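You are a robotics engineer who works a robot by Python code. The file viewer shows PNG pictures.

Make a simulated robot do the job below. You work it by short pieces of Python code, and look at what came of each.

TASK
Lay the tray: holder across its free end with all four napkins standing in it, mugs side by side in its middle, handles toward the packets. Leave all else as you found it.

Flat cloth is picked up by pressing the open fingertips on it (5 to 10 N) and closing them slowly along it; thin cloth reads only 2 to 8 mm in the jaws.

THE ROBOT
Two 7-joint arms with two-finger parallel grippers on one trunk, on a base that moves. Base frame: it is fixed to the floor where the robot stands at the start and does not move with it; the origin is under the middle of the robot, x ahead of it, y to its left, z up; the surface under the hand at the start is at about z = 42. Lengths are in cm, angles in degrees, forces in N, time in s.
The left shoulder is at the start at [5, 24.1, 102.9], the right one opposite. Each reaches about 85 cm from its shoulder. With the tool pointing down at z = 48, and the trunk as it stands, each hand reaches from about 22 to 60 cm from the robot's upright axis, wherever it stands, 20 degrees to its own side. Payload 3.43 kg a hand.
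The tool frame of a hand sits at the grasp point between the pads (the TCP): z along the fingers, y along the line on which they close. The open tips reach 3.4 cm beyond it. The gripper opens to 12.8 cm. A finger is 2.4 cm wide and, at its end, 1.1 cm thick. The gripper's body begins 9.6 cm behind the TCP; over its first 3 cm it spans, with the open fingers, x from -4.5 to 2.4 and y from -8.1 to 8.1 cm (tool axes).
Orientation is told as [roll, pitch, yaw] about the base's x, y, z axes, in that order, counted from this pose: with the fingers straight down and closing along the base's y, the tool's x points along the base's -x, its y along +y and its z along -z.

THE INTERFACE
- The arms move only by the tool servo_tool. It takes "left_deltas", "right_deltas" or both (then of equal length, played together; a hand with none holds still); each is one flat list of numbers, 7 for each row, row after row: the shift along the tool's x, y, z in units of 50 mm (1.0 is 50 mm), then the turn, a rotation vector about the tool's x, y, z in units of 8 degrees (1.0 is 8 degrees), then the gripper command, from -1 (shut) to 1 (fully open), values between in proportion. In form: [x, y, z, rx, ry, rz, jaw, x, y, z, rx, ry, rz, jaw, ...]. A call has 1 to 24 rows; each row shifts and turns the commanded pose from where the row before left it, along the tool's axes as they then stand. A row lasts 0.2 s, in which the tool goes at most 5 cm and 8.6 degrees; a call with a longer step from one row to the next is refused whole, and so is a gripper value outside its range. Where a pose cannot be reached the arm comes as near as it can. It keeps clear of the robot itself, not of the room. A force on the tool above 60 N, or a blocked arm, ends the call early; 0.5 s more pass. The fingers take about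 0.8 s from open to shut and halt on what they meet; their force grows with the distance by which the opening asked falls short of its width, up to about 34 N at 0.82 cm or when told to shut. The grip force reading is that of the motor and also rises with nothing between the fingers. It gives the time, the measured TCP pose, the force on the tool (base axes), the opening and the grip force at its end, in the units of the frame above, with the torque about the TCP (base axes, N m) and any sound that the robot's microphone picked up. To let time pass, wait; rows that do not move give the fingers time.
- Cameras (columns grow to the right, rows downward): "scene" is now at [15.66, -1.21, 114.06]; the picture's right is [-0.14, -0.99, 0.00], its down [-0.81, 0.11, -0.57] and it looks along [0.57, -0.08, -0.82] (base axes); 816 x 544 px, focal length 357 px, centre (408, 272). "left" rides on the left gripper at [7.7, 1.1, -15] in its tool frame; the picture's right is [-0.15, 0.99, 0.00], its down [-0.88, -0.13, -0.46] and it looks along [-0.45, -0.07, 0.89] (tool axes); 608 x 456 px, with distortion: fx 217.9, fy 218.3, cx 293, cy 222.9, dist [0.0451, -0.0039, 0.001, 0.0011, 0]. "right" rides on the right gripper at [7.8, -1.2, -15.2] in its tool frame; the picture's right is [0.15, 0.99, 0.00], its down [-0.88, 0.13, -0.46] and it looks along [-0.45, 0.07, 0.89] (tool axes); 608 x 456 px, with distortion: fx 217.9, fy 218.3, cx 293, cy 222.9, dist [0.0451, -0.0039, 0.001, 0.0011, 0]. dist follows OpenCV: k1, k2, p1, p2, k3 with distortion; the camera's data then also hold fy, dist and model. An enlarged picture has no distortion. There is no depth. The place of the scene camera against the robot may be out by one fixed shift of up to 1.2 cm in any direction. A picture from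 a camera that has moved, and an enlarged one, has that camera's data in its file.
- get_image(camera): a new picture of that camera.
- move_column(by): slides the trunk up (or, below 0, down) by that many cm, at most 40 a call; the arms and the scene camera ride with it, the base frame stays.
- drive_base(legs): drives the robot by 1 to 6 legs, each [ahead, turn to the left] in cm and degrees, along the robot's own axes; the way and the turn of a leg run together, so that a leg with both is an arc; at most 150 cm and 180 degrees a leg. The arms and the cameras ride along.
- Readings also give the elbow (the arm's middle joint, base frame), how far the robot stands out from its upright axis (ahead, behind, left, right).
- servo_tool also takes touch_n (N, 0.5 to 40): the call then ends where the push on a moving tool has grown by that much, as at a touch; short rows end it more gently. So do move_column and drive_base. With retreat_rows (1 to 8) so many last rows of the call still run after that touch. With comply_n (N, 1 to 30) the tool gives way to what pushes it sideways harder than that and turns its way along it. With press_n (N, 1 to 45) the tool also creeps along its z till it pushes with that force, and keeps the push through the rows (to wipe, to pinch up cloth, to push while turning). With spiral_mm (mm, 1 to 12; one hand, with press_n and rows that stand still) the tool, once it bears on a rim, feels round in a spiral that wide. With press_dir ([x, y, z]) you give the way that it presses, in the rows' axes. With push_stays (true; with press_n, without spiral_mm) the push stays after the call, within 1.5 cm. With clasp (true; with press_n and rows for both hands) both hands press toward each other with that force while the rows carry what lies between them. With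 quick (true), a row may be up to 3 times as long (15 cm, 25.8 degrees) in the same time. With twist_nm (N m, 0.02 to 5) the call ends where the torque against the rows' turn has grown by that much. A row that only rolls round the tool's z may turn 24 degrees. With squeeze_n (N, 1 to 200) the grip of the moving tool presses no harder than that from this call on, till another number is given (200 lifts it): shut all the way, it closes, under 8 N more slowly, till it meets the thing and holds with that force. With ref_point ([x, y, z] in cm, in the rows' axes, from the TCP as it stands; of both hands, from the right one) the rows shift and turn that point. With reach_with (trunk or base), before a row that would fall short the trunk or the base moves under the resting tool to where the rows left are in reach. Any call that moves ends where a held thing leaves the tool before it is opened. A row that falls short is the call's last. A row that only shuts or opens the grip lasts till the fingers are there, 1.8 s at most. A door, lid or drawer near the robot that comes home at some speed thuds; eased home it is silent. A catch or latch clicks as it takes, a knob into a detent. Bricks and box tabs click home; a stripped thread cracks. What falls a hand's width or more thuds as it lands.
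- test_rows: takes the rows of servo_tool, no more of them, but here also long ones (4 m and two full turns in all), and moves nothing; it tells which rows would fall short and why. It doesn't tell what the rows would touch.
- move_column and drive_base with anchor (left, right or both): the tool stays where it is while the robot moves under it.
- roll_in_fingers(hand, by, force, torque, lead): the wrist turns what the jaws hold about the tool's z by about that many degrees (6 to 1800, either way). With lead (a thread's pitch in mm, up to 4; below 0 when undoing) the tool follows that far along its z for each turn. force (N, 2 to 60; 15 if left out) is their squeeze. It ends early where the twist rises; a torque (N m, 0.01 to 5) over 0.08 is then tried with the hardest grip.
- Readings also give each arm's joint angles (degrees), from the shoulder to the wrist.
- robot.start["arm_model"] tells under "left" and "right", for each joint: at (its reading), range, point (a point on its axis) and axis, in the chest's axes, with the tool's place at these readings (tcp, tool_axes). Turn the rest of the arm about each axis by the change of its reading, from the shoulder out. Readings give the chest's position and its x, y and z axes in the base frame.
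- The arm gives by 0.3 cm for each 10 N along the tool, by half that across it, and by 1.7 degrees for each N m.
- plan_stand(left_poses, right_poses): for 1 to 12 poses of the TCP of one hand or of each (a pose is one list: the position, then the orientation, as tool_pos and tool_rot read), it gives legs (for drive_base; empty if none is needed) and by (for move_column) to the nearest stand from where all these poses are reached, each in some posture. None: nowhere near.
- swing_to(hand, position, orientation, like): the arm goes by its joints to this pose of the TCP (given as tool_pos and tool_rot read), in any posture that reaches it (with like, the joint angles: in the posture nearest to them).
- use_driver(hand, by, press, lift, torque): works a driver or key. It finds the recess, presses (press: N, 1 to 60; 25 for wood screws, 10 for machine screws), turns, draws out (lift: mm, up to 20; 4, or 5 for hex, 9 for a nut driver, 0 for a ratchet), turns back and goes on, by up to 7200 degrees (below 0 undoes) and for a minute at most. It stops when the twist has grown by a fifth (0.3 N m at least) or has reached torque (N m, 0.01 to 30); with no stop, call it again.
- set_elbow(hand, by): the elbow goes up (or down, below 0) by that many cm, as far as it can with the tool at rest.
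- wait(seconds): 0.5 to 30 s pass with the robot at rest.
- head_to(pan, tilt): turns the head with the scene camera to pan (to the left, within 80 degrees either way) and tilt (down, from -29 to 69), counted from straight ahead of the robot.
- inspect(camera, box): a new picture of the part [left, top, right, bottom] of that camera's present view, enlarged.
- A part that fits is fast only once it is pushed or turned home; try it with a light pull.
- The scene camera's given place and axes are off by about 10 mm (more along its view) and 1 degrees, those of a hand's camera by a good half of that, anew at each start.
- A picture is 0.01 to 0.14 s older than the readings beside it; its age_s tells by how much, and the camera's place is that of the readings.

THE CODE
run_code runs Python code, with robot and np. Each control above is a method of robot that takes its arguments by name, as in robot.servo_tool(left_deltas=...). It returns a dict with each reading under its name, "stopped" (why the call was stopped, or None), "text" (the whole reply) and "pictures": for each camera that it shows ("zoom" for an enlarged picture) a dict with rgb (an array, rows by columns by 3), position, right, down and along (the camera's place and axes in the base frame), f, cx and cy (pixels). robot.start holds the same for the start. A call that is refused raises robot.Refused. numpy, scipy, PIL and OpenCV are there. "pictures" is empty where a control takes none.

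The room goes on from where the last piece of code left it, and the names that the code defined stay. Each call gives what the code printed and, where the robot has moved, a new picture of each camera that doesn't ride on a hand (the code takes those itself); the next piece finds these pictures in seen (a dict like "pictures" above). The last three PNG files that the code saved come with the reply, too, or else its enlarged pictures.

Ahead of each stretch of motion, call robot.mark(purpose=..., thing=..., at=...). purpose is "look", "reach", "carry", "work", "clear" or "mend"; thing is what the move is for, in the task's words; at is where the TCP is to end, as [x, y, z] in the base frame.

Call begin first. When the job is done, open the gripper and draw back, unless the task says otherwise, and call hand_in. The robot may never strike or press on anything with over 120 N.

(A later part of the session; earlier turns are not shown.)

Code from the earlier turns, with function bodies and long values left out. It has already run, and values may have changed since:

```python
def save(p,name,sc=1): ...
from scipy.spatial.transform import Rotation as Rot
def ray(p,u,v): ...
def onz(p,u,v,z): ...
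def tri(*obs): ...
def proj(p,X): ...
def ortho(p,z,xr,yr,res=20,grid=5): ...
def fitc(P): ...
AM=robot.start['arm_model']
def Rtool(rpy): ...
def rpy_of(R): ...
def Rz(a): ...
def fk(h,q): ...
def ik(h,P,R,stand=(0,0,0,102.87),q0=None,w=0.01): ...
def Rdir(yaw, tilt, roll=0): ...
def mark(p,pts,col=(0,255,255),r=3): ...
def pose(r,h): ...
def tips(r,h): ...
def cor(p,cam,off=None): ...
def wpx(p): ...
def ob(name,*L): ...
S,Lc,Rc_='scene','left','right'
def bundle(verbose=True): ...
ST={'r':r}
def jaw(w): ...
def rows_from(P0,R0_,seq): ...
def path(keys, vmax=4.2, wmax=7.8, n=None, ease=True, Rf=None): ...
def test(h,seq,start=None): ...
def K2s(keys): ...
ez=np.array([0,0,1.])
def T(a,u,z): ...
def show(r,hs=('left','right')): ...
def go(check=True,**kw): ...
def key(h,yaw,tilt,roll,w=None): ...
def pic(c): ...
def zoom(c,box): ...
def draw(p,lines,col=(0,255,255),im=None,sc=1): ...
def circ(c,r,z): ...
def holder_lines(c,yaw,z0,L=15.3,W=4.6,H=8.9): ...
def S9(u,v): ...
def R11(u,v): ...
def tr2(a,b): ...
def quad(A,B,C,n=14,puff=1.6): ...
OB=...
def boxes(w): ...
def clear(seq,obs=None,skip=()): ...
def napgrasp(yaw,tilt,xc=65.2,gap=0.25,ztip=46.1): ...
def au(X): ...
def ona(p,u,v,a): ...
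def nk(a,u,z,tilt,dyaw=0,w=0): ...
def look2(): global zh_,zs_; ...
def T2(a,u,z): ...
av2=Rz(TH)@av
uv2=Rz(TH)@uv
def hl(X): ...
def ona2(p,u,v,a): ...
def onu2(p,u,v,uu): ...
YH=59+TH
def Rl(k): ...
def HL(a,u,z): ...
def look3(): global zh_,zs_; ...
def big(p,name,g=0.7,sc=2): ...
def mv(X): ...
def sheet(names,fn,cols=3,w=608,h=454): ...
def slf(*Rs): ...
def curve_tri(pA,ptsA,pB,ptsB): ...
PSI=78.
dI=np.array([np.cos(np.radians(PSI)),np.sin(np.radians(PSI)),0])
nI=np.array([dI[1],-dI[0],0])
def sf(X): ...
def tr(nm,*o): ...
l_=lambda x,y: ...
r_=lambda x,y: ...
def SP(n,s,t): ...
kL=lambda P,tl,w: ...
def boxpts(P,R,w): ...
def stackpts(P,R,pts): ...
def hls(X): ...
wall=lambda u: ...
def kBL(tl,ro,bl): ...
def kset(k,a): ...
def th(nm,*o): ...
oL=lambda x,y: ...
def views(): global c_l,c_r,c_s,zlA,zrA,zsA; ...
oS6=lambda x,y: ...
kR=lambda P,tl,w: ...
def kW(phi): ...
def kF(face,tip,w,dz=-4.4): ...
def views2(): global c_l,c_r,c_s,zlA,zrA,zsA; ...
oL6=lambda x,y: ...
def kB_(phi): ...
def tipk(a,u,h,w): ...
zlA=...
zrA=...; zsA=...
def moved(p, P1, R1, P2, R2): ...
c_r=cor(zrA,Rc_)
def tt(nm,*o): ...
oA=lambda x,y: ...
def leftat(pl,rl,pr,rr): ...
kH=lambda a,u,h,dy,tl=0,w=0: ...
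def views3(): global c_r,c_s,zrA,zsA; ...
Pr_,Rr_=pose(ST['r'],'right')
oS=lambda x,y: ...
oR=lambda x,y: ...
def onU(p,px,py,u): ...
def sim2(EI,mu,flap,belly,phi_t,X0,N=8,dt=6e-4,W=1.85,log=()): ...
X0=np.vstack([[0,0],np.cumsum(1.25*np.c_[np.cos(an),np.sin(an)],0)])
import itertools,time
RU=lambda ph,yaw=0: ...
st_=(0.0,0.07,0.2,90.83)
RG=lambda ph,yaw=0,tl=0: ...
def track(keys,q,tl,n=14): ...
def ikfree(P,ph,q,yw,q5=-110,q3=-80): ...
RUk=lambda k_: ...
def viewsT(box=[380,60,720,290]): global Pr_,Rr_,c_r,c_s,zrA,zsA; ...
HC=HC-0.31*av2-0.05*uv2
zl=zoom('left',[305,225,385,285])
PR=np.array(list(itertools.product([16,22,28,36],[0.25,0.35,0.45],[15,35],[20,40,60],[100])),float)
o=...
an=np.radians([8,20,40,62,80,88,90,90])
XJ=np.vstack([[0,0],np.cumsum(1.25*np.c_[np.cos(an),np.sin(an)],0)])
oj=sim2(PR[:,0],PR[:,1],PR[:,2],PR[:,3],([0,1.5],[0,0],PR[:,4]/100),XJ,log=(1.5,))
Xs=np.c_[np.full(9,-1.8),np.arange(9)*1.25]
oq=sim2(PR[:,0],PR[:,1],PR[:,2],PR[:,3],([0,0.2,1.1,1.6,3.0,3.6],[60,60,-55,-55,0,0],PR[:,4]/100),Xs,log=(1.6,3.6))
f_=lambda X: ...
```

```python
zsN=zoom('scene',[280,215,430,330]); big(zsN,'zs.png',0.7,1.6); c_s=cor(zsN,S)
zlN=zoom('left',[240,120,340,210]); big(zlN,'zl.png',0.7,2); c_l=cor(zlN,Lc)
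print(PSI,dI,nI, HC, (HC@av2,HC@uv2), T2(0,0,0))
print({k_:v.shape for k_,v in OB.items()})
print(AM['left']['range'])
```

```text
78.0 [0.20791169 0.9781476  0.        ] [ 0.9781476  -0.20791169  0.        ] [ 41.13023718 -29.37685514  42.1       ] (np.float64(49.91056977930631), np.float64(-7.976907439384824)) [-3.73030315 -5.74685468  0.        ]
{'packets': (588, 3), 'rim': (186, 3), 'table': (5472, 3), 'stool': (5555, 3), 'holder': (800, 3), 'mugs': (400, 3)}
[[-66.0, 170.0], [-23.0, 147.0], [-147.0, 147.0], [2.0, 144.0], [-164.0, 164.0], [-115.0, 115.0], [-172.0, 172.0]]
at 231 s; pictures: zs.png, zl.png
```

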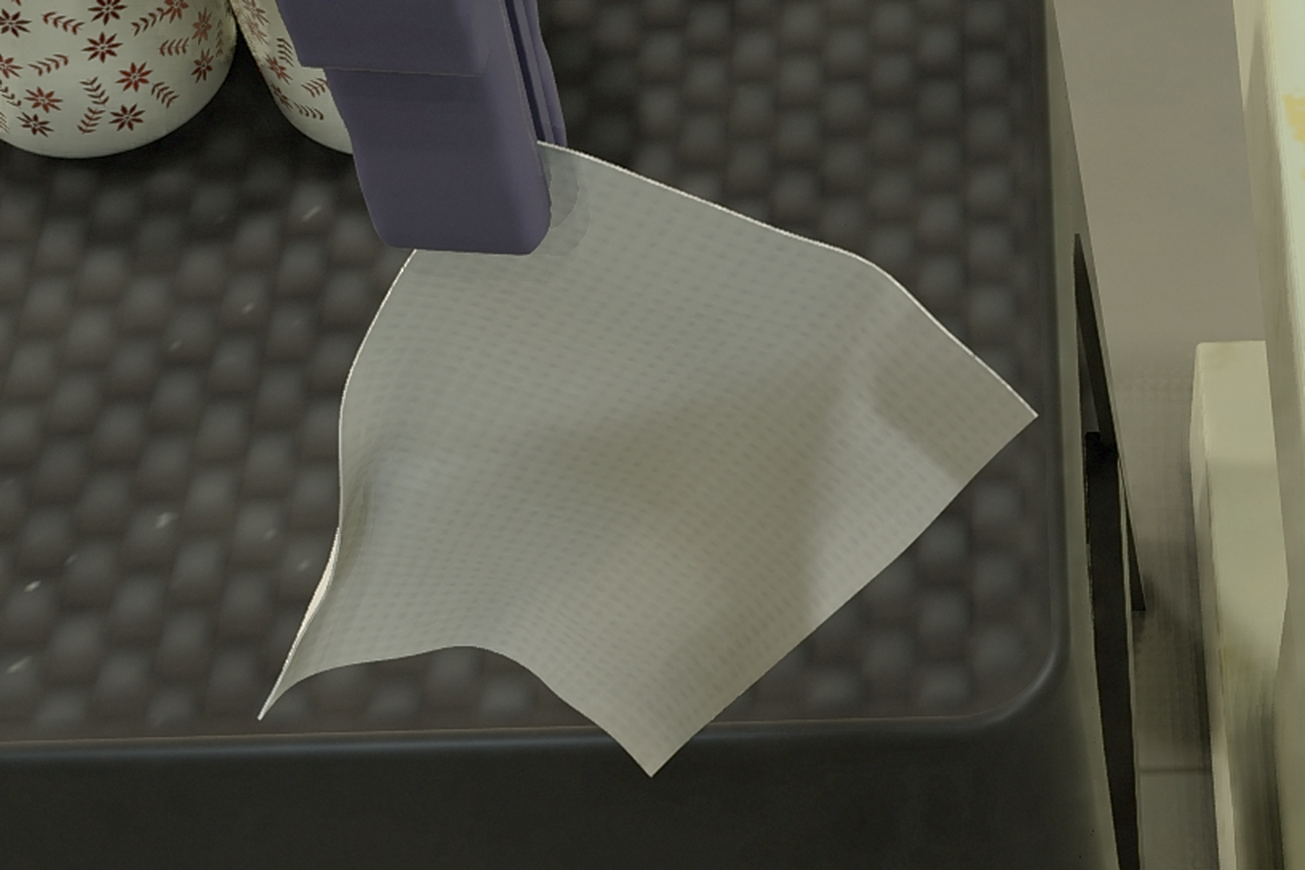

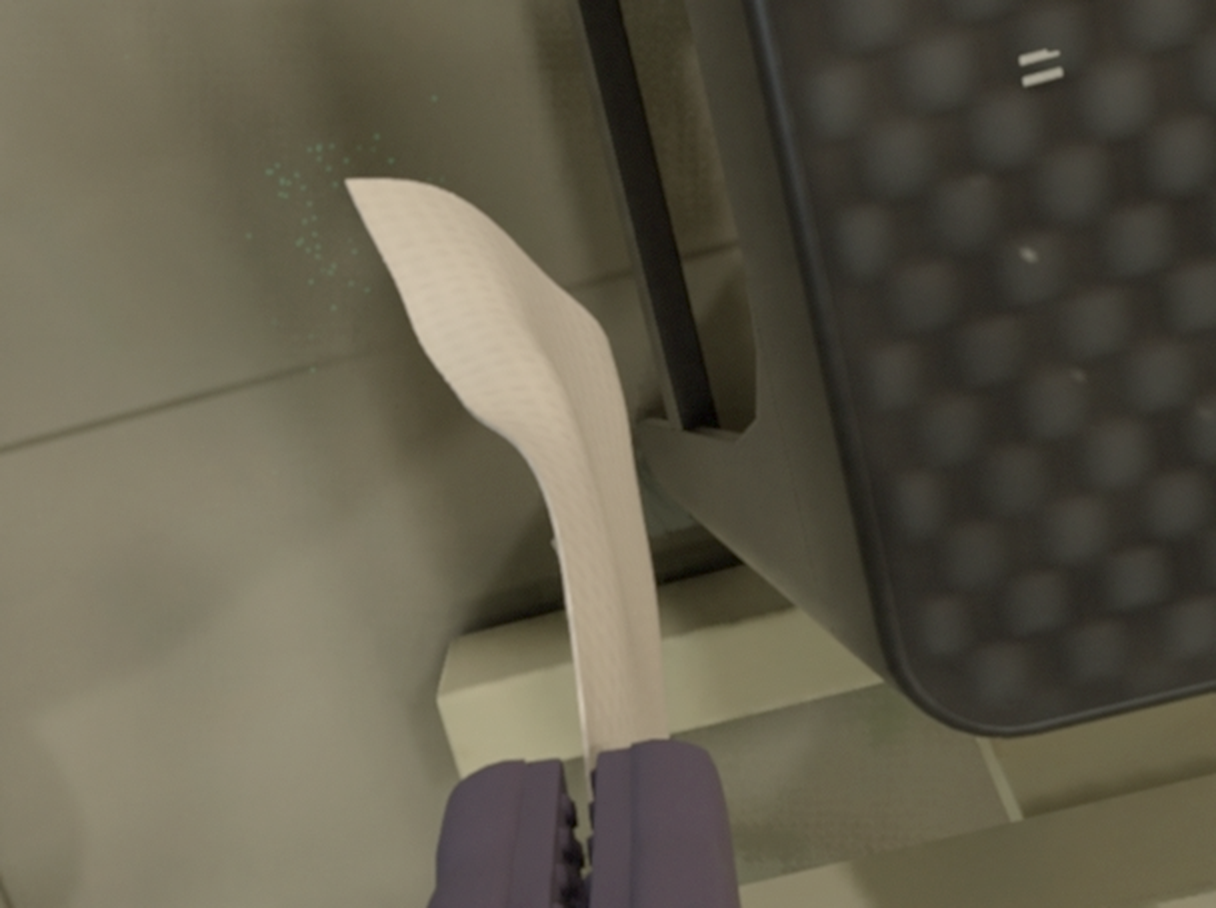

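```python
Pl_,Rl_=pose(ST['r'],'left')
oS=lambda x,y:(c_s,x/1.6,y/1.6)
fr=lambda X:np.array([(X-Pl_)@dI,(X-Pl_)@nI,(X-Pl_)[2]]).round(2)
NP={}
for nm,s_,l_ in (('D',(260,718),(346,180)),('CDcrease',(475,647),(603,330)),('C',(651,776),(553,543)),('Dear',(300,680),(440,187)),('AD1',(343,405),(560,540)),('AD2',(340,525),(490,425))):
    X,e=tri(oS(*s_),oL(*l_)); NP[nm]=X; print(nm,fr(X),e)
def onN(px,py,n):
    o=np.array(c_s['position']); d=ray(c_s,px/1.6,py/1.6); d=d[1] if isinstance(d,tuple) else d
    return o+d*((n-(o-Pl_)@nI)/(d@nI))
for nm,p_ in (('ABgrip',(540,143)),('ABcrease',(870,262)),('ADgrip',(416,250)),('B',(1037,414))):
    print(nm,[fr(onN(*p_,n)).tolist() for n in (0.5,0,-1,-2,-3)])
```

```text
D [  5.58  -2.63 -15.67] [0.0, 0.0]
CDcrease [  2.72   0.47 -18.04] [0.05, 0.05]
C [ -0.78  -0.99 -20.05] [0.01, 0.01]
Dear [  5.25  -1.44 -16.29] [0.01, 0.01]
AD1 [ 2.52 -0.33 -8.29] [0.51, 0.51]
AD2 [  3.19  -1.02 -11.12] [0.31, 0.31]
ABgrip [[-0.99, 0.5, -2.87], [-1.18, -0.0, -2.28], [-1.55, -1.0, -1.1], [-1.93, -2.0, 0.07], [-2.3, -3.0, 1.25]]
ABcrease [[-5.78, 0.5, -5.21], [-5.87, 0.0, -4.58], [-6.06, -1.0, -3.31], [-6.25, -2.0, -2.04], [-6.44, -3.0, -0.78]]
ADgrip [[1.42, 0.5, -5.62], [1.18, 0.0, -4.98], [0.71, -1.0, -3.7], [0.24, -2.0, -2.42], [-0.23, -3.0, -1.14]]
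B [[-8.35, 0.5, -8.97], [-8.39, 0.0, -8.27], [-8.48, -1.0, -6.86], [-8.57, -2.0, -5.44], [-8.66, -3.0, -4.03]]
at 231 s; pictures: none, as the robot has not moved
```

```python
def sim3(EI,mu,T3,T1,X3,X1,prof,N=8,dt=6e-4,log=(),mus=0.7,tk=0.45):
    M=len(EI); l=10/N; g=981.; m=np.ones(N+1)*l; m[[0,-1]]=l/2; wi=1/m
    th0=np.concatenate([T3,T1]); X=np.concatenate([X3,X1]).copy(); V=np.zeros_like(X); kb=(np.r_[EI,EI]*g/l)[:,None]; mu=np.r_[mu,mu]
    Wf=np.r_[np.full(M,1.75),np.full(M,1.9)][:,None]; out={}; thp=None; ar=np.arange(M)[:,None]
    for s_ in range(int(prof[0][-1]/dt)):
        t=s_*dt; ph=np.radians(np.interp(t,*prof))
        E=np.diff(X,axis=1); ang=np.arctan2(E[...,1],E[...,0]); th_=(np.diff(ang,axis=1)+np.pi)%(2*np.pi)-np.pi
        if thp is None: thp=th_
        Mo=kb*((th_-th0)+0.0006*(th_-thp)/dt); thp=th_
        Te=np.zeros((2*M,N)); Te[:,:-1]+=Mo; Te[:,1:]-=Mo
        Fn=np.stack([-E[...,1],E[...,0]],-1)/l**2*Te[...,None]
        F=np.zeros_like(X); F[:,1:]+=Fn; F[:,:-1]-=Fn
        A=F*wi[None,:,None]; A[...,0]-=g*np.sin(ph); A[...,1]-=g*np.cos(ph)
        V=(V+A*dt)*(1-8*dt); Y=X+V*dt
        for it in range(2):
            for par in (0,1):
                i=np.arange(par,N,2); D=Y[:,i+1]-Y[:,i]; L=np.linalg.norm(D,axis=2,keepdims=True); C=D*(1-l/L)/(wi[i]+wi[i+1])[None,:,None]
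                Y[:,i]+=C*wi[i][None,:,None]; Y[:,i+1]-=C*wi[i+1][None,:,None]
            Q=Y[:M]; P=Y[M:]; D=np.diff(Q,axis=1); rel=P[:,:,None]-Q[:,None,:-1]; tt_=np.clip((rel*D[:,None]).sum(-1)/l**2,0,1)
            dd=rel-tt_[...,None]*D[:,None]; j=np.linalg.norm(dd,axis=-1).argmin(2); ii=np.arange(N+1)[None]
            d_=dd[ar,ii,j]; tj=tt_[ar,ii,j]; Dj=D[ar,j]/l; nr=np.stack([-Dj[...,1],Dj[...,0]],-1)
            pen=np.maximum(tk-(d_*nr).sum(-1),0)*(np.linalg.norm(d_,axis=-1)<tk*1.5)
            mv=Y-X; rv=((mv[M:]-(mv[:M][ar,j]*(1-tj[...,None])+mv[:M][ar,j+1]*tj[...,None]))*Dj).sum(-1)
            Cc=nr*pen[...,None]-Dj*np.clip(rv,-mus*pen,mus*pen)[...,None]
            Y[M:]+=Cc*0.75; np.add.at(Y,(ar+0*j,j),-Cc*0.25*(1-tj[...,None])); np.add.at(Y,(ar+0*j,j+1),-Cc*0.25*tj[...,None])
            pen=np.maximum(-Y[...,1],0); Y[...,1]+=pen; dx=Y[...,0]-X[...,0]; Y[...,0]-=np.clip(dx,-mu[:,None]*pen,mu[:,None]*pen)
            pen=np.maximum(np.abs(Y[...,0])-Wf,0)*(Y[...,1]<9.3); Y[...,0]-=np.sign(Y[...,0])*pen; dz=Y[...,1]-X[...,1]; Y[...,1]-=np.clip(dz,-mu[:,None]*pen,mu[:,None]*pen)
        V=(Y-X)/dt; X=Y
        for tl in log:
            if tl not in out and t>=tl-2*dt: out[tl]=X.copy()
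    return out
PR=np.array(list(itertools.product([20,28],[20,40],[0.0,1.0],[-1,25,55])),float); M=len(PR)
T3=np.zeros((M,7)); T3[:,5]=-np.radians(30); T3[:,2]=T3[:,3]=-np.radians(PR[:,1])/2
T1=np.zeros((M,7)); T1[:,1]=T1[:,2]=np.radians(np.maximum(PR[:,3],0))/2; T1[:,5]=np.radians(np.where(PR[:,3]>40,20,0))
s9=np.arange(9)*1.25
X3=np.stack([np.c_[np.minimum(b+(1.75-b)*s9/7,1.75),s9*0.98] for b in PR[:,2]])
X1=np.stack([np.c_[np.array([-1.6,-1.1,-0.7,-0.5,-0.3,-0.1,0.1,0.2,0.3]),s9*0.97+(0.05 if c>=0 else 5000)] for c in PR[:,3]])
o=sim3(PR[:,0],np.full(M,0.35),T3,T1,X3,X1,([0,0.8,2.0,3.6],[-22,-22,0,0]),log=(0.8,3.6))
for i,p_ in enumerate(PR): print(p_,'-22: three',f_(o[0.8][i]),'| end three',f_(o[3.6][i]),'| n1',f_(o[3.6][M+i]) if p_[3]>=0 else '-', 'top %.1f'%o[3.6][M+i][-1,0])
```

```text
[20. 20.  0. -1.] -22: three b 1.8 m-1.8 h 4.5 | end three b 1.8 m-1.8 h 4.5 | n1 - top 64.9
[20. 20.  0. 25.] -22: three b 1.8 m 1.6 h 9.8 | end three b 1.8 m-1.1 h 8.6 | n1 b-1.9 m-0.3 h 6.8 top -1.9
[20. 20.  0. 55.] -22: three b 1.7 m 1.5 h 9.8 | end three b 1.8 m-0.5 h 8.8 | n1 b-1.9 m 0.8 h 2.8 top -1.9
[20. 20.  1. -1.] -22: three b-0.8 m 1.8 h 8.6 | end three b-1.8 m 1.8 h 7.4 | n1 - top 64.9
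[20. 20.  1. 25.] -22: three b 1.8 m 1.6 h 9.8 | end three b 1.8 m-1.2 h 8.6 | n1 b-1.9 m-0.3 h 6.8 top -1.9
[20. 20.  1. 55.] -22: three b 1.8 m 1.6 h 9.8 | end three b 1.8 m-0.1 h 9.0 | n1 b-1.9 m 0.9 h 6.4 top -1.9
[20. 40.  0. -1.] -22: three b 1.8 m-1.8 h 5.2 | end three b 1.8 m-1.8 h 5.3 | n1 - top 64.9
[20. 40.  0. 25.] -22: three b 1.8 m 1.0 h 9.5 | end three b 1.8 m-1.6 h 6.7 | n1 b-1.9 m-1.0 h 6.6 top -1.9
[20. 40.  0. 55.] -22: three b 1.8 m 0.4 h 9.4 | end three b 1.8 m-0.8 h 8.6 | n1 b-1.9 m 0.7 h 2.8 top -1.9
[20. 40.  1. -1.] -22: three b 1.8 m-1.8 h 5.0 | end three b 1.8 m-1.8 h 5.0 | n1 - top 64.9
[20. 40.  1. 25.] -22: three b 1.8 m 1.1 h 9.6 | end three b 1.8 m-1.6 h 6.7 | n1 b-1.9 m-1.0 h 6.6 top -1.9
[20. 40.  1. 55.] -22: three b 1.8 m 0.8 h 9.4 | end three b 1.8 m-1.6 h 6.7 | n1 b-1.9 m-1.1 h 6.5 top -1.9
[28. 20.  0. -1.] -22: three b 1.8 m-1.8 h 5.3 | end three b 1.8 m-1.8 h 5.3 | n1 - top 64.9
[28. 20.  0. 25.] -22: three b 1.8 m 1.6 h 9.8 | end three b 1.8 m-0.2 h 9.2 | n1 b-1.9 m 0.6 h 6.8 top -1.9
[28. 20.  0. 55.] -22: three b 1.8 m 1.5 h 9.8 | end three b 1.8 m-0.2 h 9.2 | n1 b-1.9 m 0.6 h 6.6 top -1.9
[28. 20.  1. -1.] -22: three b 1.8 m-1.8 h 5.2 | end three b 1.8 m-1.8 h 5.2 | n1 - top 64.9
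[28. 20.  1. 25.] -22: three b 1.7 m 1.5 h 9.8 | end three b 1.8 m-0.2 h 9.2 | n1 b-1.9 m 0.6 h 6.8 top -1.9
[28. 20.  1. 55.] -22: three b 1.8 m 1.5 h 9.8 | end three b 1.8 m-0.3 h 9.2 | n1 b-1.9 m 0.6 h 6.6 top -1.9
[28. 40.  0. -1.] -22: three b 1.8 m-1.8 h 5.3 | end three b 1.8 m-1.8 h 5.3 | n1 - top 64.9
[28. 40.  0. 25.] -22: three b 1.8 m 1.2 h 9.7 | end three b 1.8 m-0.7 h 8.3 | n1 b-1.9 m-0.2 h 7.1 top -1.9
[28. 40.  0. 55.] -22: three b 1.8 m 1.0 h 9.6 | end three b 1.8 m-0.7 h 8.8 | n1 b-1.9 m 0.7 h 2.8 top -1.9
[28. 40.  1. -1.] -22: three b 1.8 m-1.8 h 5.3 | end three b 1.8 m-1.8 h 5.3 | n1 - top 64.9
[28. 40.  1. 25.] -22: three b 1.8 m 1.2 h 9.7 | end three b 1.8 m-0.7 h 8.3 | n1 b-1.9 m-0.2 h 7.1 top -1.9
[28. 40.  1. 55.] -22: three b 1.8 m 0.9 h 9.5 | end three b 1.8 m-0.6 h 8.5 | n1 b-1.9 m 0.0 h 6.8 top -1.9
at 231 s; pictures: none, as the robot has not moved
```

```python
qL=np.array(ST['r']['left_joint angles']); qR=np.array(ST['r']['right_joint angles'])
def chain(h,poses,q,st):
    for P,R in poses:
        q,e,el=ik(h,P,R,st,q); print('   ',np.round(P).tolist(),q.tolist(),e,el.tolist())
    return q
print('L yaw'); qh=chain('left',[([42.5-i*0.2,3.8-i*1.6,73.6+i*0.6],Rdir(78-30*i,2.5*i,180)) for i in range(1,7)]+[([41,-1,76],Rdir(-102,38,180))],qL,st_)
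print('R'); chain('right',[([41,-29,60],Rdir(YH,0,180)),([40,-20,66],Rdir(72,30,180)),([40,-12,70],Rdir(78,53,180)),([40,-12,73],Rdir(78,30,180)),([40,-14,73],Rdir(78,0,180))],qR,st_)
RLh=lambda ph,yaw=0,tl=50,roll=180: Rz(yaw)@Rot.from_rotvec(-uv2*np.radians(ph)).as_matrix()@Rdir(YH-180,tl,roll)
for hd in (-40,-55):
  for roll in (180,0):
    st=(0,0,hd,90.8); print('heading',hd,'roll',roll); Rh=Rz(hd); yw=hd+40+26.5
    q=np.array([60,50,-70,100,60,-50,60 if roll==180 else -100.])
    Pm=Rh@np.array([50,4,68.])
    chain('left',[(HL(0,5.5,7.2),RLh(0,0,50,roll)),(HL(0,5.5,16),RLh(15,yw*.3,50,roll)),(Pm,RLh(50,yw,50,roll)),(Pm,RLh(80,yw,50,roll)),(Pm,RLh(106,yw,50,roll))],q,st)
```

```text
L yaw
    [42.0, 2.0, 74.0] [100.0, 16.0, -89.0, 96.0, 98.0, -94.0, -51.0] 0.0 [35.0, 31.0, 96.0]
    [42.0, 1.0, 75.0] [100.0, 13.0, -88.0, 97.0, 96.0, -94.0, -78.0] 0.0 [35.0, 30.0, 96.0]
    [42.0, -1.0, 75.0] [100.0, 13.0, -87.0, 99.0, 93.0, -92.0, -106.0] 0.0 [35.0, 29.0, 96.0]
    [42.0, -3.0, 76.0] [99.0, 14.0, -84.0, 100.0, 93.0, -89.0, -135.0] 0.0 [35.0, 30.0, 96.0]
    [42.0, -4.0, 77.0] [96.0, 14.0, -81.0, 98.0, 95.0, -87.0, -167.0] 0.0 [35.0, 30.0, 94.0]
    [41.0, -6.0, 77.0] [96.0, 12.0, -79.0, 111.0, 90.0, -86.0, -170.0] 10.03 [35.0, 29.0, 94.0]
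    [41, -1, 76] [137.0, 14.0, -145.0, 104.0, 8.0, 39.0, -90.0] 0.01 [27.0, 31.0, 112.0]
R
    [41, -29, 60] [67.0, 63.0, -76.0, 113.0, -102.0, 88.0, -14.0] 0.0 [20.0, -51.0, 85.0]
    [40, -20, 66] [63.0, 72.0, -69.0, 124.0, -87.0, 63.0, -25.0] 0.0 [16.0, -53.0, 86.0]
    [40, -12, 70] [55.0, 70.0, -64.0, 124.0, -72.0, 45.0, -40.0] 0.0 [16.0, -53.0, 85.0]
    [40, -12, 73] [76.0, 57.0, -68.0, 123.0, -84.0, 73.0, -14.0] 0.0 [23.0, -49.0, 87.0]
    [40, -14, 73] [90.0, 39.0, -79.0, 114.0, -86.0, 100.0, -3.0] 0.0 [30.0, -42.0, 91.0]
heading -40 roll 180
    [44.0, -24.0, 49.0] [39.0, 42.0, -63.0, 84.0, 99.0, -43.0, 117.0] 0.0 [44.0, 20.0, 72.0]
    [44.0, -24.0, 58.0] [33.0, 48.0, -53.0, 110.0, 63.0, -41.0, 149.0] 0.0 [43.0, 24.0, 73.0]
    [41.0, -29.0, 68.0] [26.0, 24.0, -53.0, 127.0, -9.0, -72.0, 170.0] 0.0 [37.0, 15.0, 65.0]
    [41.0, -29.0, 68.0] [24.0, 26.0, -66.0, 120.0, -43.0, -66.0, 169.0] 0.0 [37.0, 17.0, 65.0]
    [41.0, -29.0, 68.0] [18.0, 25.0, -65.0, 110.0, -73.0, -56.0, 170.0] 0.0 [34.0, 18.0, 64.0]
heading -40 roll 0
    [44.0, -24.0, 49.0] [38.0, 41.0, -61.0, 84.0, 98.0, -44.0, -62.0] 0.0 [44.0, 20.0, 72.0]
    [44.0, -24.0, 58.0] [32.0, 48.0, -51.0, 110.0, 63.0, -41.0, -31.0] 0.0 [43.0, 24.0, 73.0]
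    [41.0, -29.0, 68.0] [26.0, 25.0, -53.0, 127.0, -9.0, -72.0, -9.0] 0.0 [37.0, 15.0, 65.0]
    [41.0, -29.0, 68.0] [24.0, 26.0, -66.0, 120.0, -43.0, -66.0, -11.0] 0.0 [37.0, 17.0, 65.0]
    [41.0, -29.0, 68.0] [26.0, 28.0, -75.0, 110.0, -69.0, -63.0, -7.0] 0.0 [38.0, 17.0, 66.0]
heading -55 roll 180
    [44.0, -24.0, 49.0] [32.0, 65.0, -67.0, 98.0, 113.0, -26.0, 114.0] 0.0 [50.0, 18.0, 79.0]
    [44.0, -24.0, 58.0] [23.0, 74.0, -53.0, 119.0, 66.0, -23.0, 155.0] 0.01 [50.0, 22.0, 82.0]
    [32.0, -39.0, 68.0] [26.0, 24.0, -53.0, 127.0, -9.0, -72.0, 170.0] 0.0 [40.0, 5.0, 65.0]
    [32.0, -39.0, 68.0] [24.0, 26.0, -66.0, 120.0, -43.0, -66.0, 169.0] 0.0 [40.0, 7.0, 65.0]
    [32.0, -39.0, 68.0] [18.0, 25.0, -65.0, 110.0, -73.0, -56.0, 170.0] 0.0 [38.0, 9.0, 64.0]
heading -55 roll 0
    [44.0, -24.0, 49.0] [30.0, 64.0, -63.0, 98.0, 111.0, -27.0, -65.0] 0.0 [50.0, 18.0, 78.0]
    [44.0, -24.0, 58.0] [21.0, 73.0, -50.0, 119.0, 67.0, -24.0, -26.0] 0.01 [49.0, 22.0, 81.0]
    [32.0, -39.0, 68.0] [28.0, 26.0, -55.0, 127.0, -9.0, -73.0, -7.0] 0.0 [41.0, 5.0, 66.0]
    [32.0, -39.0, 68.0] [26.0, 27.0, -68.0, 120.0, -42.0, -67.0, -9.0] 0.0 [40.0, 6.0, 66.0]
    [32.0, -39.0, 68.0] [28.0, 28.0, -77.0, 110.0, -68.0, -65.0, -6.0] 0.0 [41.0, 6.0, 66.0]
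at 231 s; pictures: none, as the robot has not moved
```

```python
NT={k_:(v-Pl_)@Rl_ for k_,v in NP.items()}
NT['A']=(np.array([0,0,-1.7]))@Rl_; NT['M']=(2.75*dI-0.45*nI-8.9*ez)@Rl_; NT['B']=(-8.45*dI-0.8*nI-7.2*ez)@Rl_
PS2=60.; PLh=np.array([43,-2,78.]); RL2=Rdir(PS2+180,15,180)
Mw=PLh+RL2@NT['M']; RR2=Rdir(PS2,53,180); print('M',Mw.round(1),'C',(PLh+RL2@NT['C']).round(1))
Ppre=Mw-RR2[:,2]*(3.4+3.5)
Pr0,_=pose(ST['r'],'right')
kl=[list(Pl_)+[78,0,180,0],[43,1,76,160,5,180,0],list(PLh)+[PS2+180,15,180,0]]
sl=path(kl,wmax=8.2); n=len(sl); print(n)
kr=[list(Pr0+[0,0,0.2])+[YH,0,180,6.0],list(Pr0+[0,0,6.5])+[YH,2,180,6.0],[38.5,-25,66,PS2,25,180,4.5],list(Ppre)+[PS2,53,180,3.6]]
sr=[(Pr0,RU(0),jaw(6.0))]*3+path(kr,n=n-3)
print(clear(sr,skip=('holder',)))
robot.mark(purpose='reach',thing='napkin',at=list(map(float,Ppre)))
r=go(left=sl,right=sr)
def viewsN(box):
    global zsA,zrA,zlA,c_s,c_r,c_l,Pr_,Rr_,Pl_,Rl_
    zsA=zoom('scene',box); big(zsA,'zs.png',0.7,1.6); zrA=zoom('right',[220,90,400,290]); big(zrA,'zr.png',0.7,1.9); zlA=zoom('left',[220,110,400,290]); big(zlA,'zl.png',0.7,2)
    c_s=cor(zsA,S); c_r=cor(zrA,Rc_); c_l=cor(zlA,Lc); Pr_,Rr_=pose(ST['r'],'right'); Pl_,Rl_=pose(ST['r'],'left')
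if r: viewsN([310,180,520,320])
```

```text
M [40.9 -6.5 70.1] C [41.6 -6.3 58.4]
22
{'packets': (11.59, 'tip+1', 2), 'rim': (1.15, 'tip-1', 2), 'table': (5.66, 'tip+1', 0), 'stool': (22.9, 'tip-1', 2), 'mugs': (33.69, 'cam', 0)}
t 235.6 stopped None chest [0.04, 0.04, 90.86] base [0.13, 0.39, 0.2]
left [42.88, -1.88, 78.13] [0.0, 14.9, 60.0] F [0.6, -0.2, -0.1] T [0.0, 0.0, -0.03] open 0.2 grip 20.7 q [108.7, 16.1, -96.5, 86.8, 119.5, -80.4, 128.7]
right [38.17, -11.09, 74.19] [0.0, 53.1, -120.1] F [0.0, -0.7, 0.1] T [0.01, 0.0, 0.03] open 3.62 grip 0.2 q [61.5, 75.1, -66.0, 141.2, -102.9, 40.4, 7.0]
["left joints allow a turn about the tool's z of: [300.0, -70.0]", "right joints allow a turn about the tool's z of: [160.0, -180.0]"]
at 236 s; pictures: scene, zs.png, zr.png, zl.png
```

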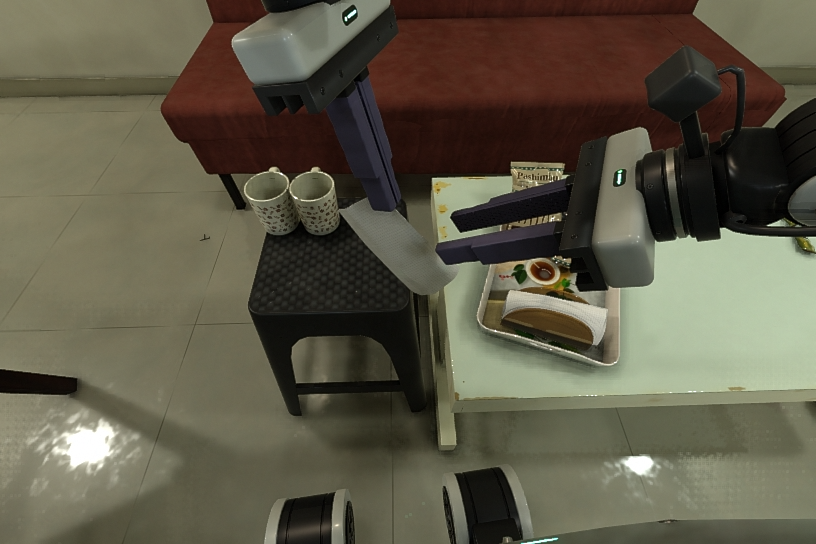

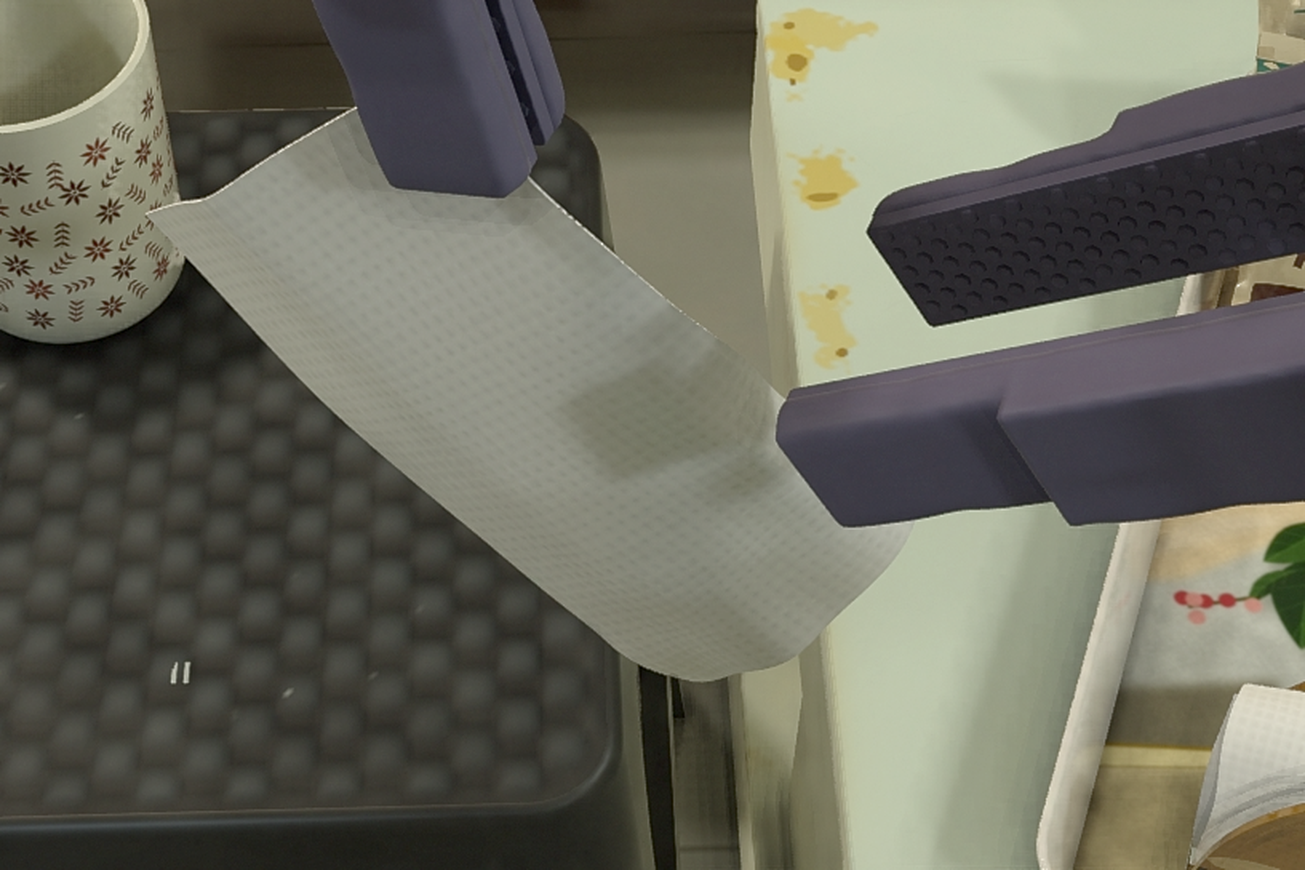

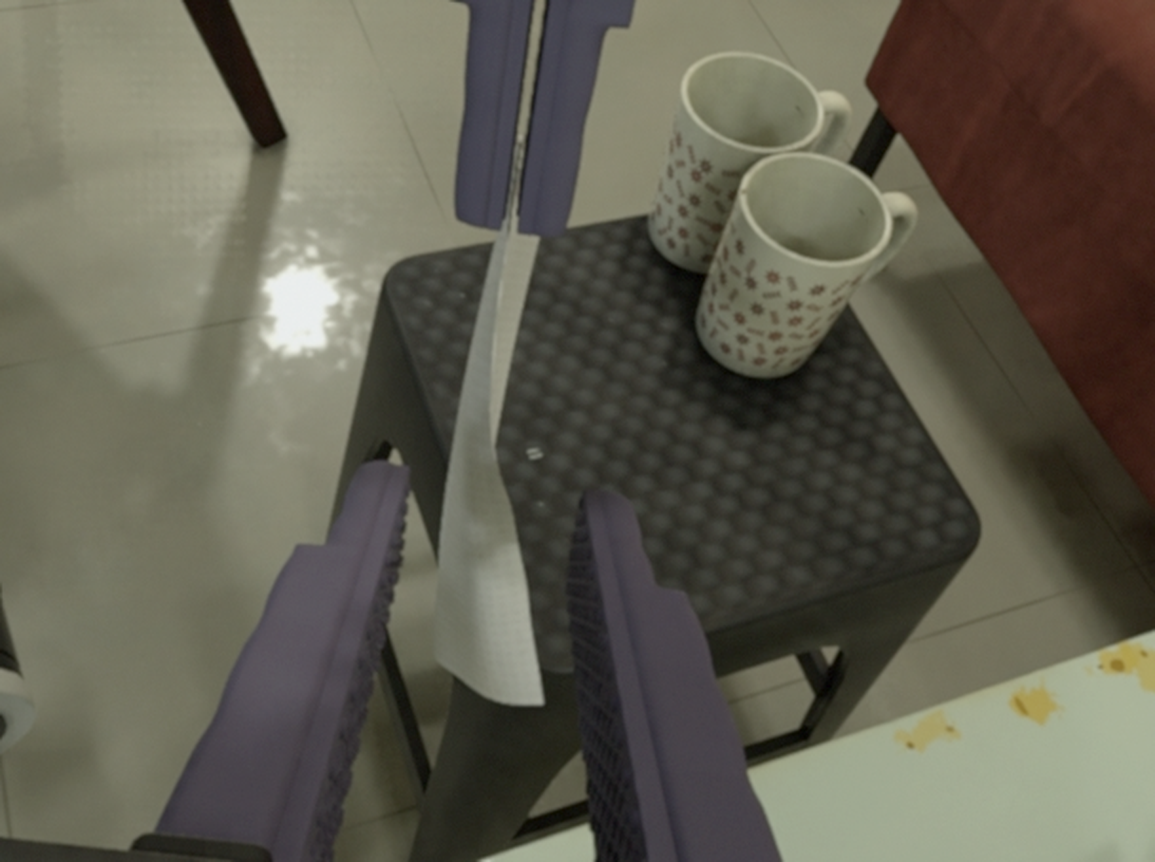

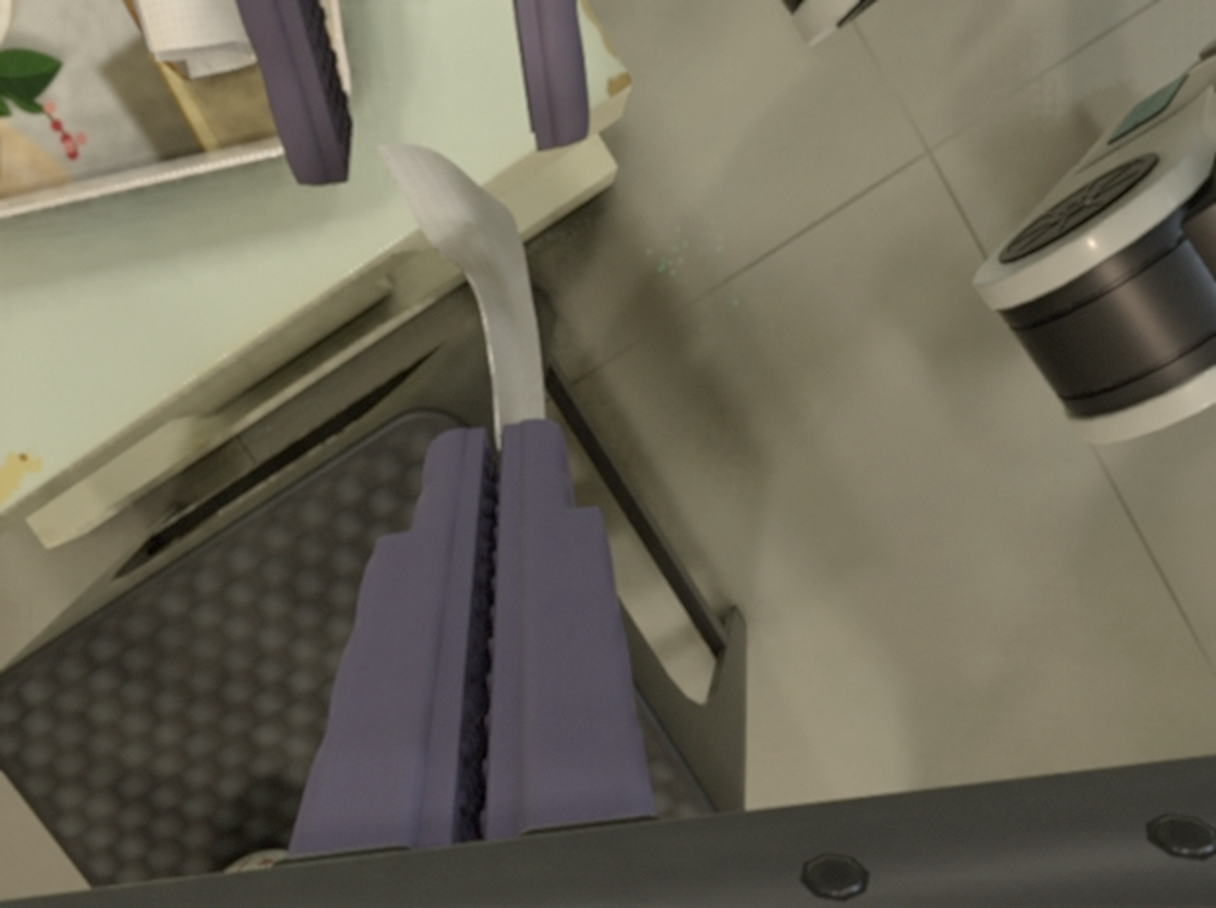

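```python
def match(o1,c2,poly,sc):
    P=np.array(poly,float); s=np.linspace(0,len(P)-1,200); best=None
    for x,y in zip(np.interp(s,np.arange(len(P)),P[:,0]),np.interp(s,np.arange(len(P)),P[:,1])):
        X,e=tri(o1,(c2,x/sc,y/sc))
        if best is None or e[0]<best[1]: best=(X,e[0])
    return best
polyR=[(522,140),(512,220),(498,300),(491,380),(495,450),(512,510),(528,600),(542,703)]
for p_ in ((532,181),(620,258),(700,326),(745,365),(783,398)):
    X,e=match(oS(*p_),c_r,polyR,1.9); print(p_,((X-Pr_)@Rr_).round(2),e)
print('A',((Pl_+Rl_@NT['A']-Pr_)@Rr_).round(2),'M',((Pl_+Rl_@NT['M']-Pr_)@Rr_).round(2))
X,e=tri(oR(542,703),oL(380,147)); print('D',((X-Pr_)@Rr_).round(2),e)
```

```text
(532, 181) [ 5.35 -0.6   6.55] 0.0
(620, 258) [ 3.43 -0.58  6.01] 0.01
(700, 326) [ 1.48 -0.31  5.74] 0.01
(745, 365) [0.11 0.14 5.87] 0.01
(783, 398) [-1.19  0.6   6.07] 0.0
A [ 7.78 -0.55  6.53] M [ 0.07 -0.11  6.7 ]
D [-6.69  2.19  6.71] [0.01, 0.01]
at 236 s; pictures: none, as the robot has not moved
```

```python
Pg=Pr_+Rr_@np.array([0,0.0,4.2])
robot.mark(purpose='reach',thing='napkin',at=list(map(float,Pg)))
seq=[(Pr_+(Pg-Pr_)*t,Rr_,jaw(w)) for t,w in ((0.3,3.4),(0.7,3.0),(1,2.2))]+[(Pg,Rr_,-1)]
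r=go(right=seq,squeeze_n=20)
viewsN([310,180,520,320])
```

```text
t 238.9 stopped None chest [0.06, 0.05, 90.71] base [0.13, 0.39, 0.2]
right [39.95, -8.23, 71.73] [-0.1, 53.1, -120.1] F [-0.3, 0.5, -0.6] T [-0.03, 0.0, 0.02] open 0.18 grip 34.1 q [61.9, 66.3, -71.1, 137.2, -113.3, 41.0, 13.5]
["right joints allow a turn about the tool's z of: [200.0, -240.0]"]
at 239 s; pictures: scene, zs.png, zr.png, zl.png
```

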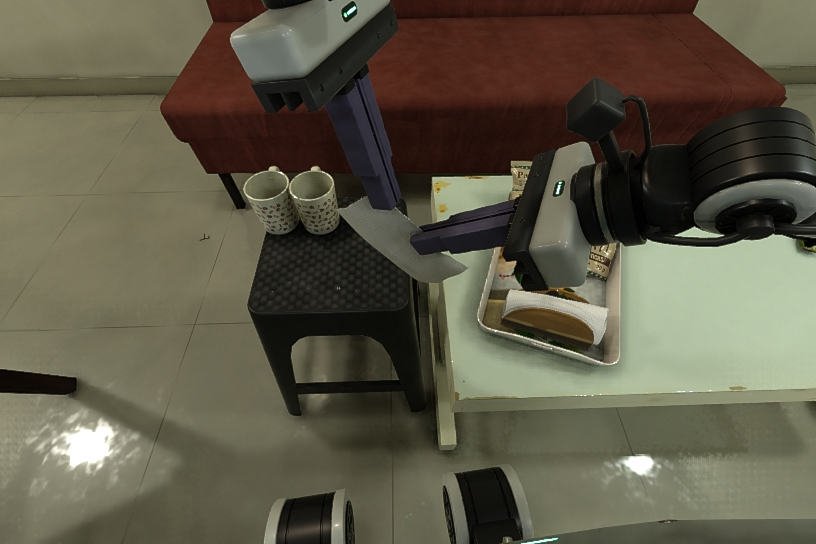

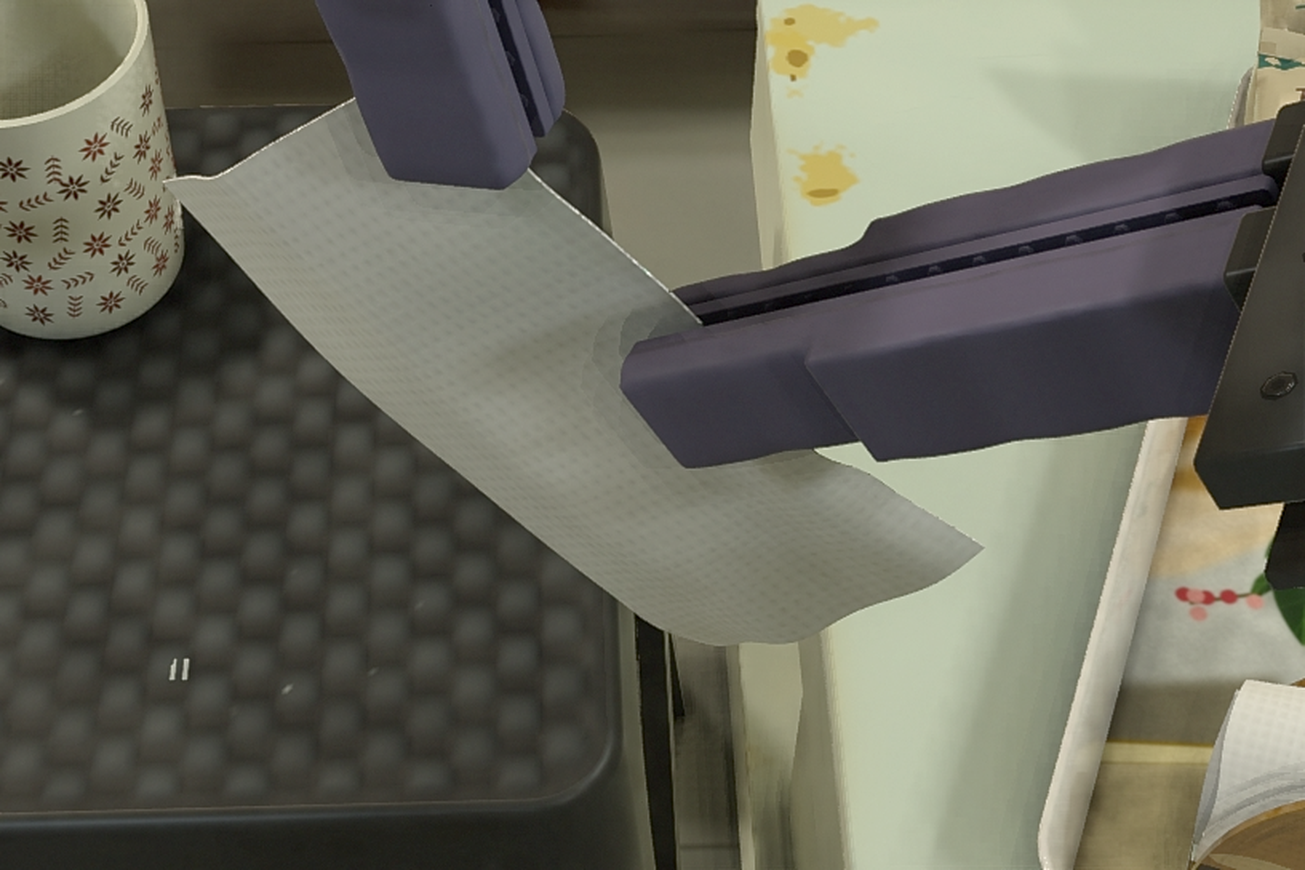

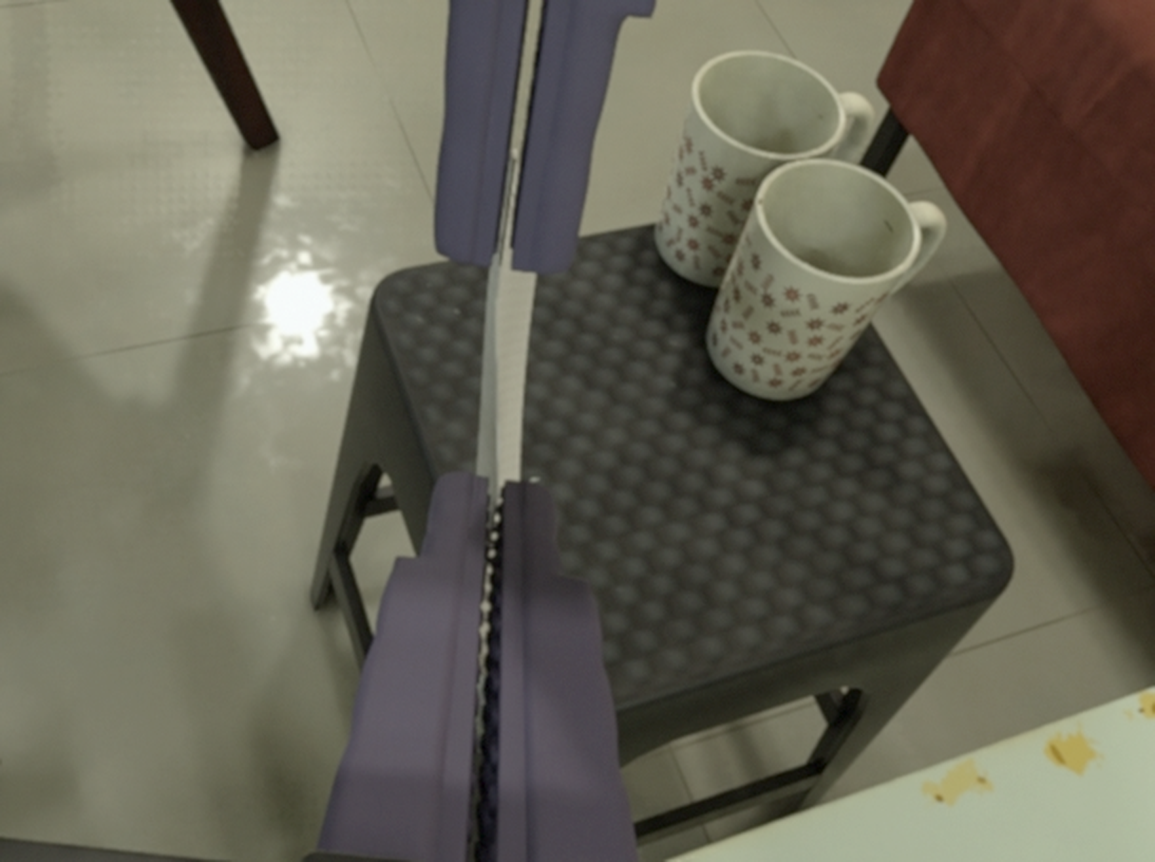

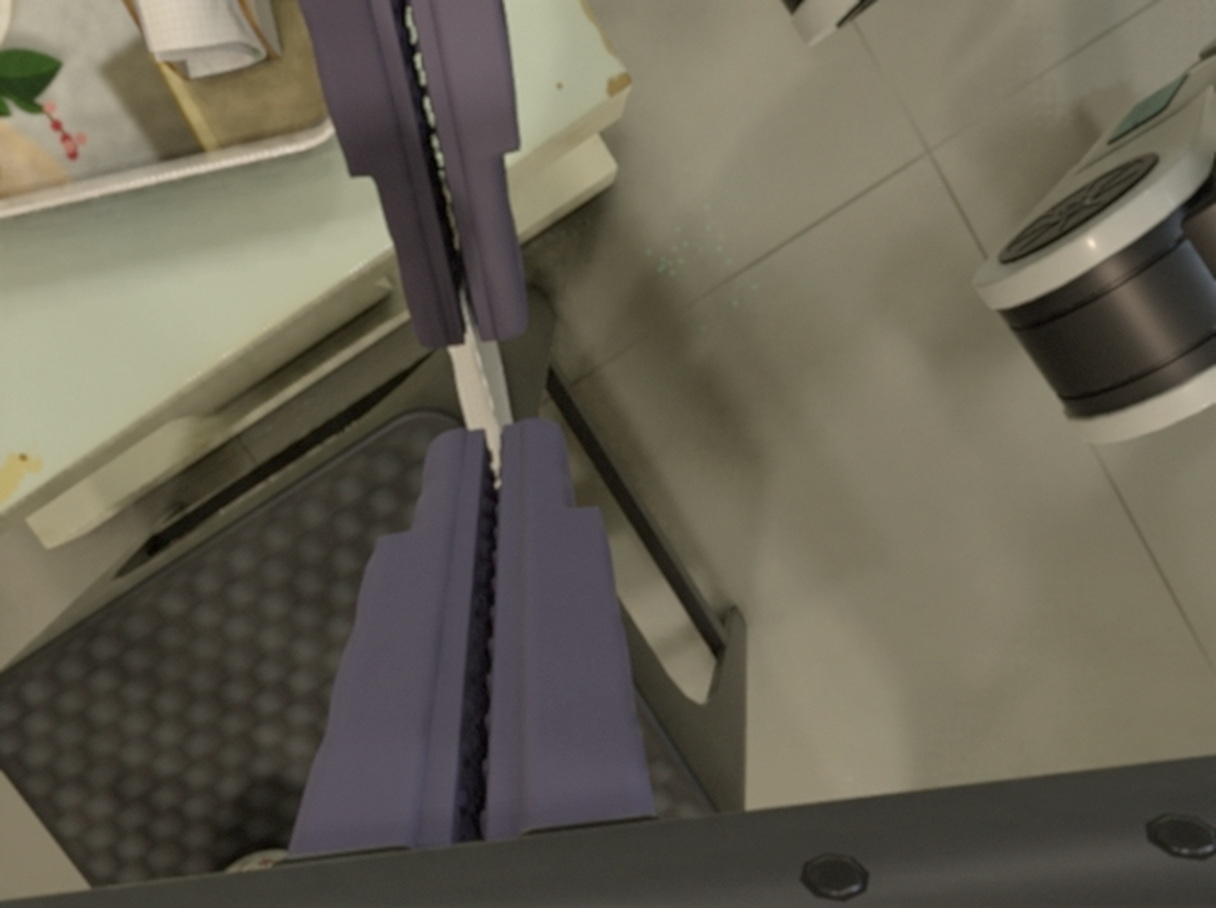

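```python
Mp=Pr_+Rr_@np.array([0,0,2.5])
Rrot=lambda t: Rdir(PS2,53-t,180)@Rdir(PS2,53,180).T
sh=np.array([2.0,0,0.5])
sl=[];sr=[]
for t in (4,11,18,24):
    Q=Rrot(t); s_=sh*t/24
    sl.append((Mp+s_+Q@(Pl_-Mp),Q@Rl_,-1)); sr.append((Mp+s_+Q@(Pr_-Mp),Q@Rr_,-1))
PlE,RlE,_=sl[-1]
for i in range(3): sl.append((PlE,RlE,jaw(4))); sr.append(sr[-1])
for d_,t in ((1.2,24),(3.5,28),(6.5,35),(9.5,43),(12,50),(13,53)):
    Q=Rrot(t); sl.append((PlE-RlE[:,2]*d_*0.6+np.array([0,0.8,-0.3])*d_*0.7,RlE,jaw(5))); sr.append((Mp+sh+np.array([0,-1,0])*(t-24)*0.2+Q@(Pr_-Mp),Q@Rr_,-1))
robot.mark(purpose='carry',thing='napkin',at=list(map(float,sr[-1][0])))
r=go(left=sl,right=sr)
if r: viewsN([350,200,560,340])
```

```text
t 242.8 stopped None chest [-0.09, -0.09, 91.31] base [0.13, 0.39, 0.2]
left [48.78, 11.93, 79.28] [0.0, 38.9, 60.0] F [-0.4, 0.7, -0.2] T [0.02, 0.01, 0.02] open 4.97 grip 0.0 q [94.8, 36.1, -86.1, 72.2, 130.4, -92.0, 99.7]
right [42.86, -12.47, 73.18] [0.1, -0.1, -120.0] F [0.8, -0.3, 0.2] T [-0.03, 0.03, 0.03] open 0.18 grip 20.4 q [89.1, 33.9, -78.6, 106.0, -87.8, 100.8, 12.2]
["left joints allow a turn about the tool's z of: [280.0, -80.0]", "right joints allow a turn about the tool's z of: [160.0, -180.0]"]
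at 243 s; pictures: scene, zs.png, zr.png, zl.png
```

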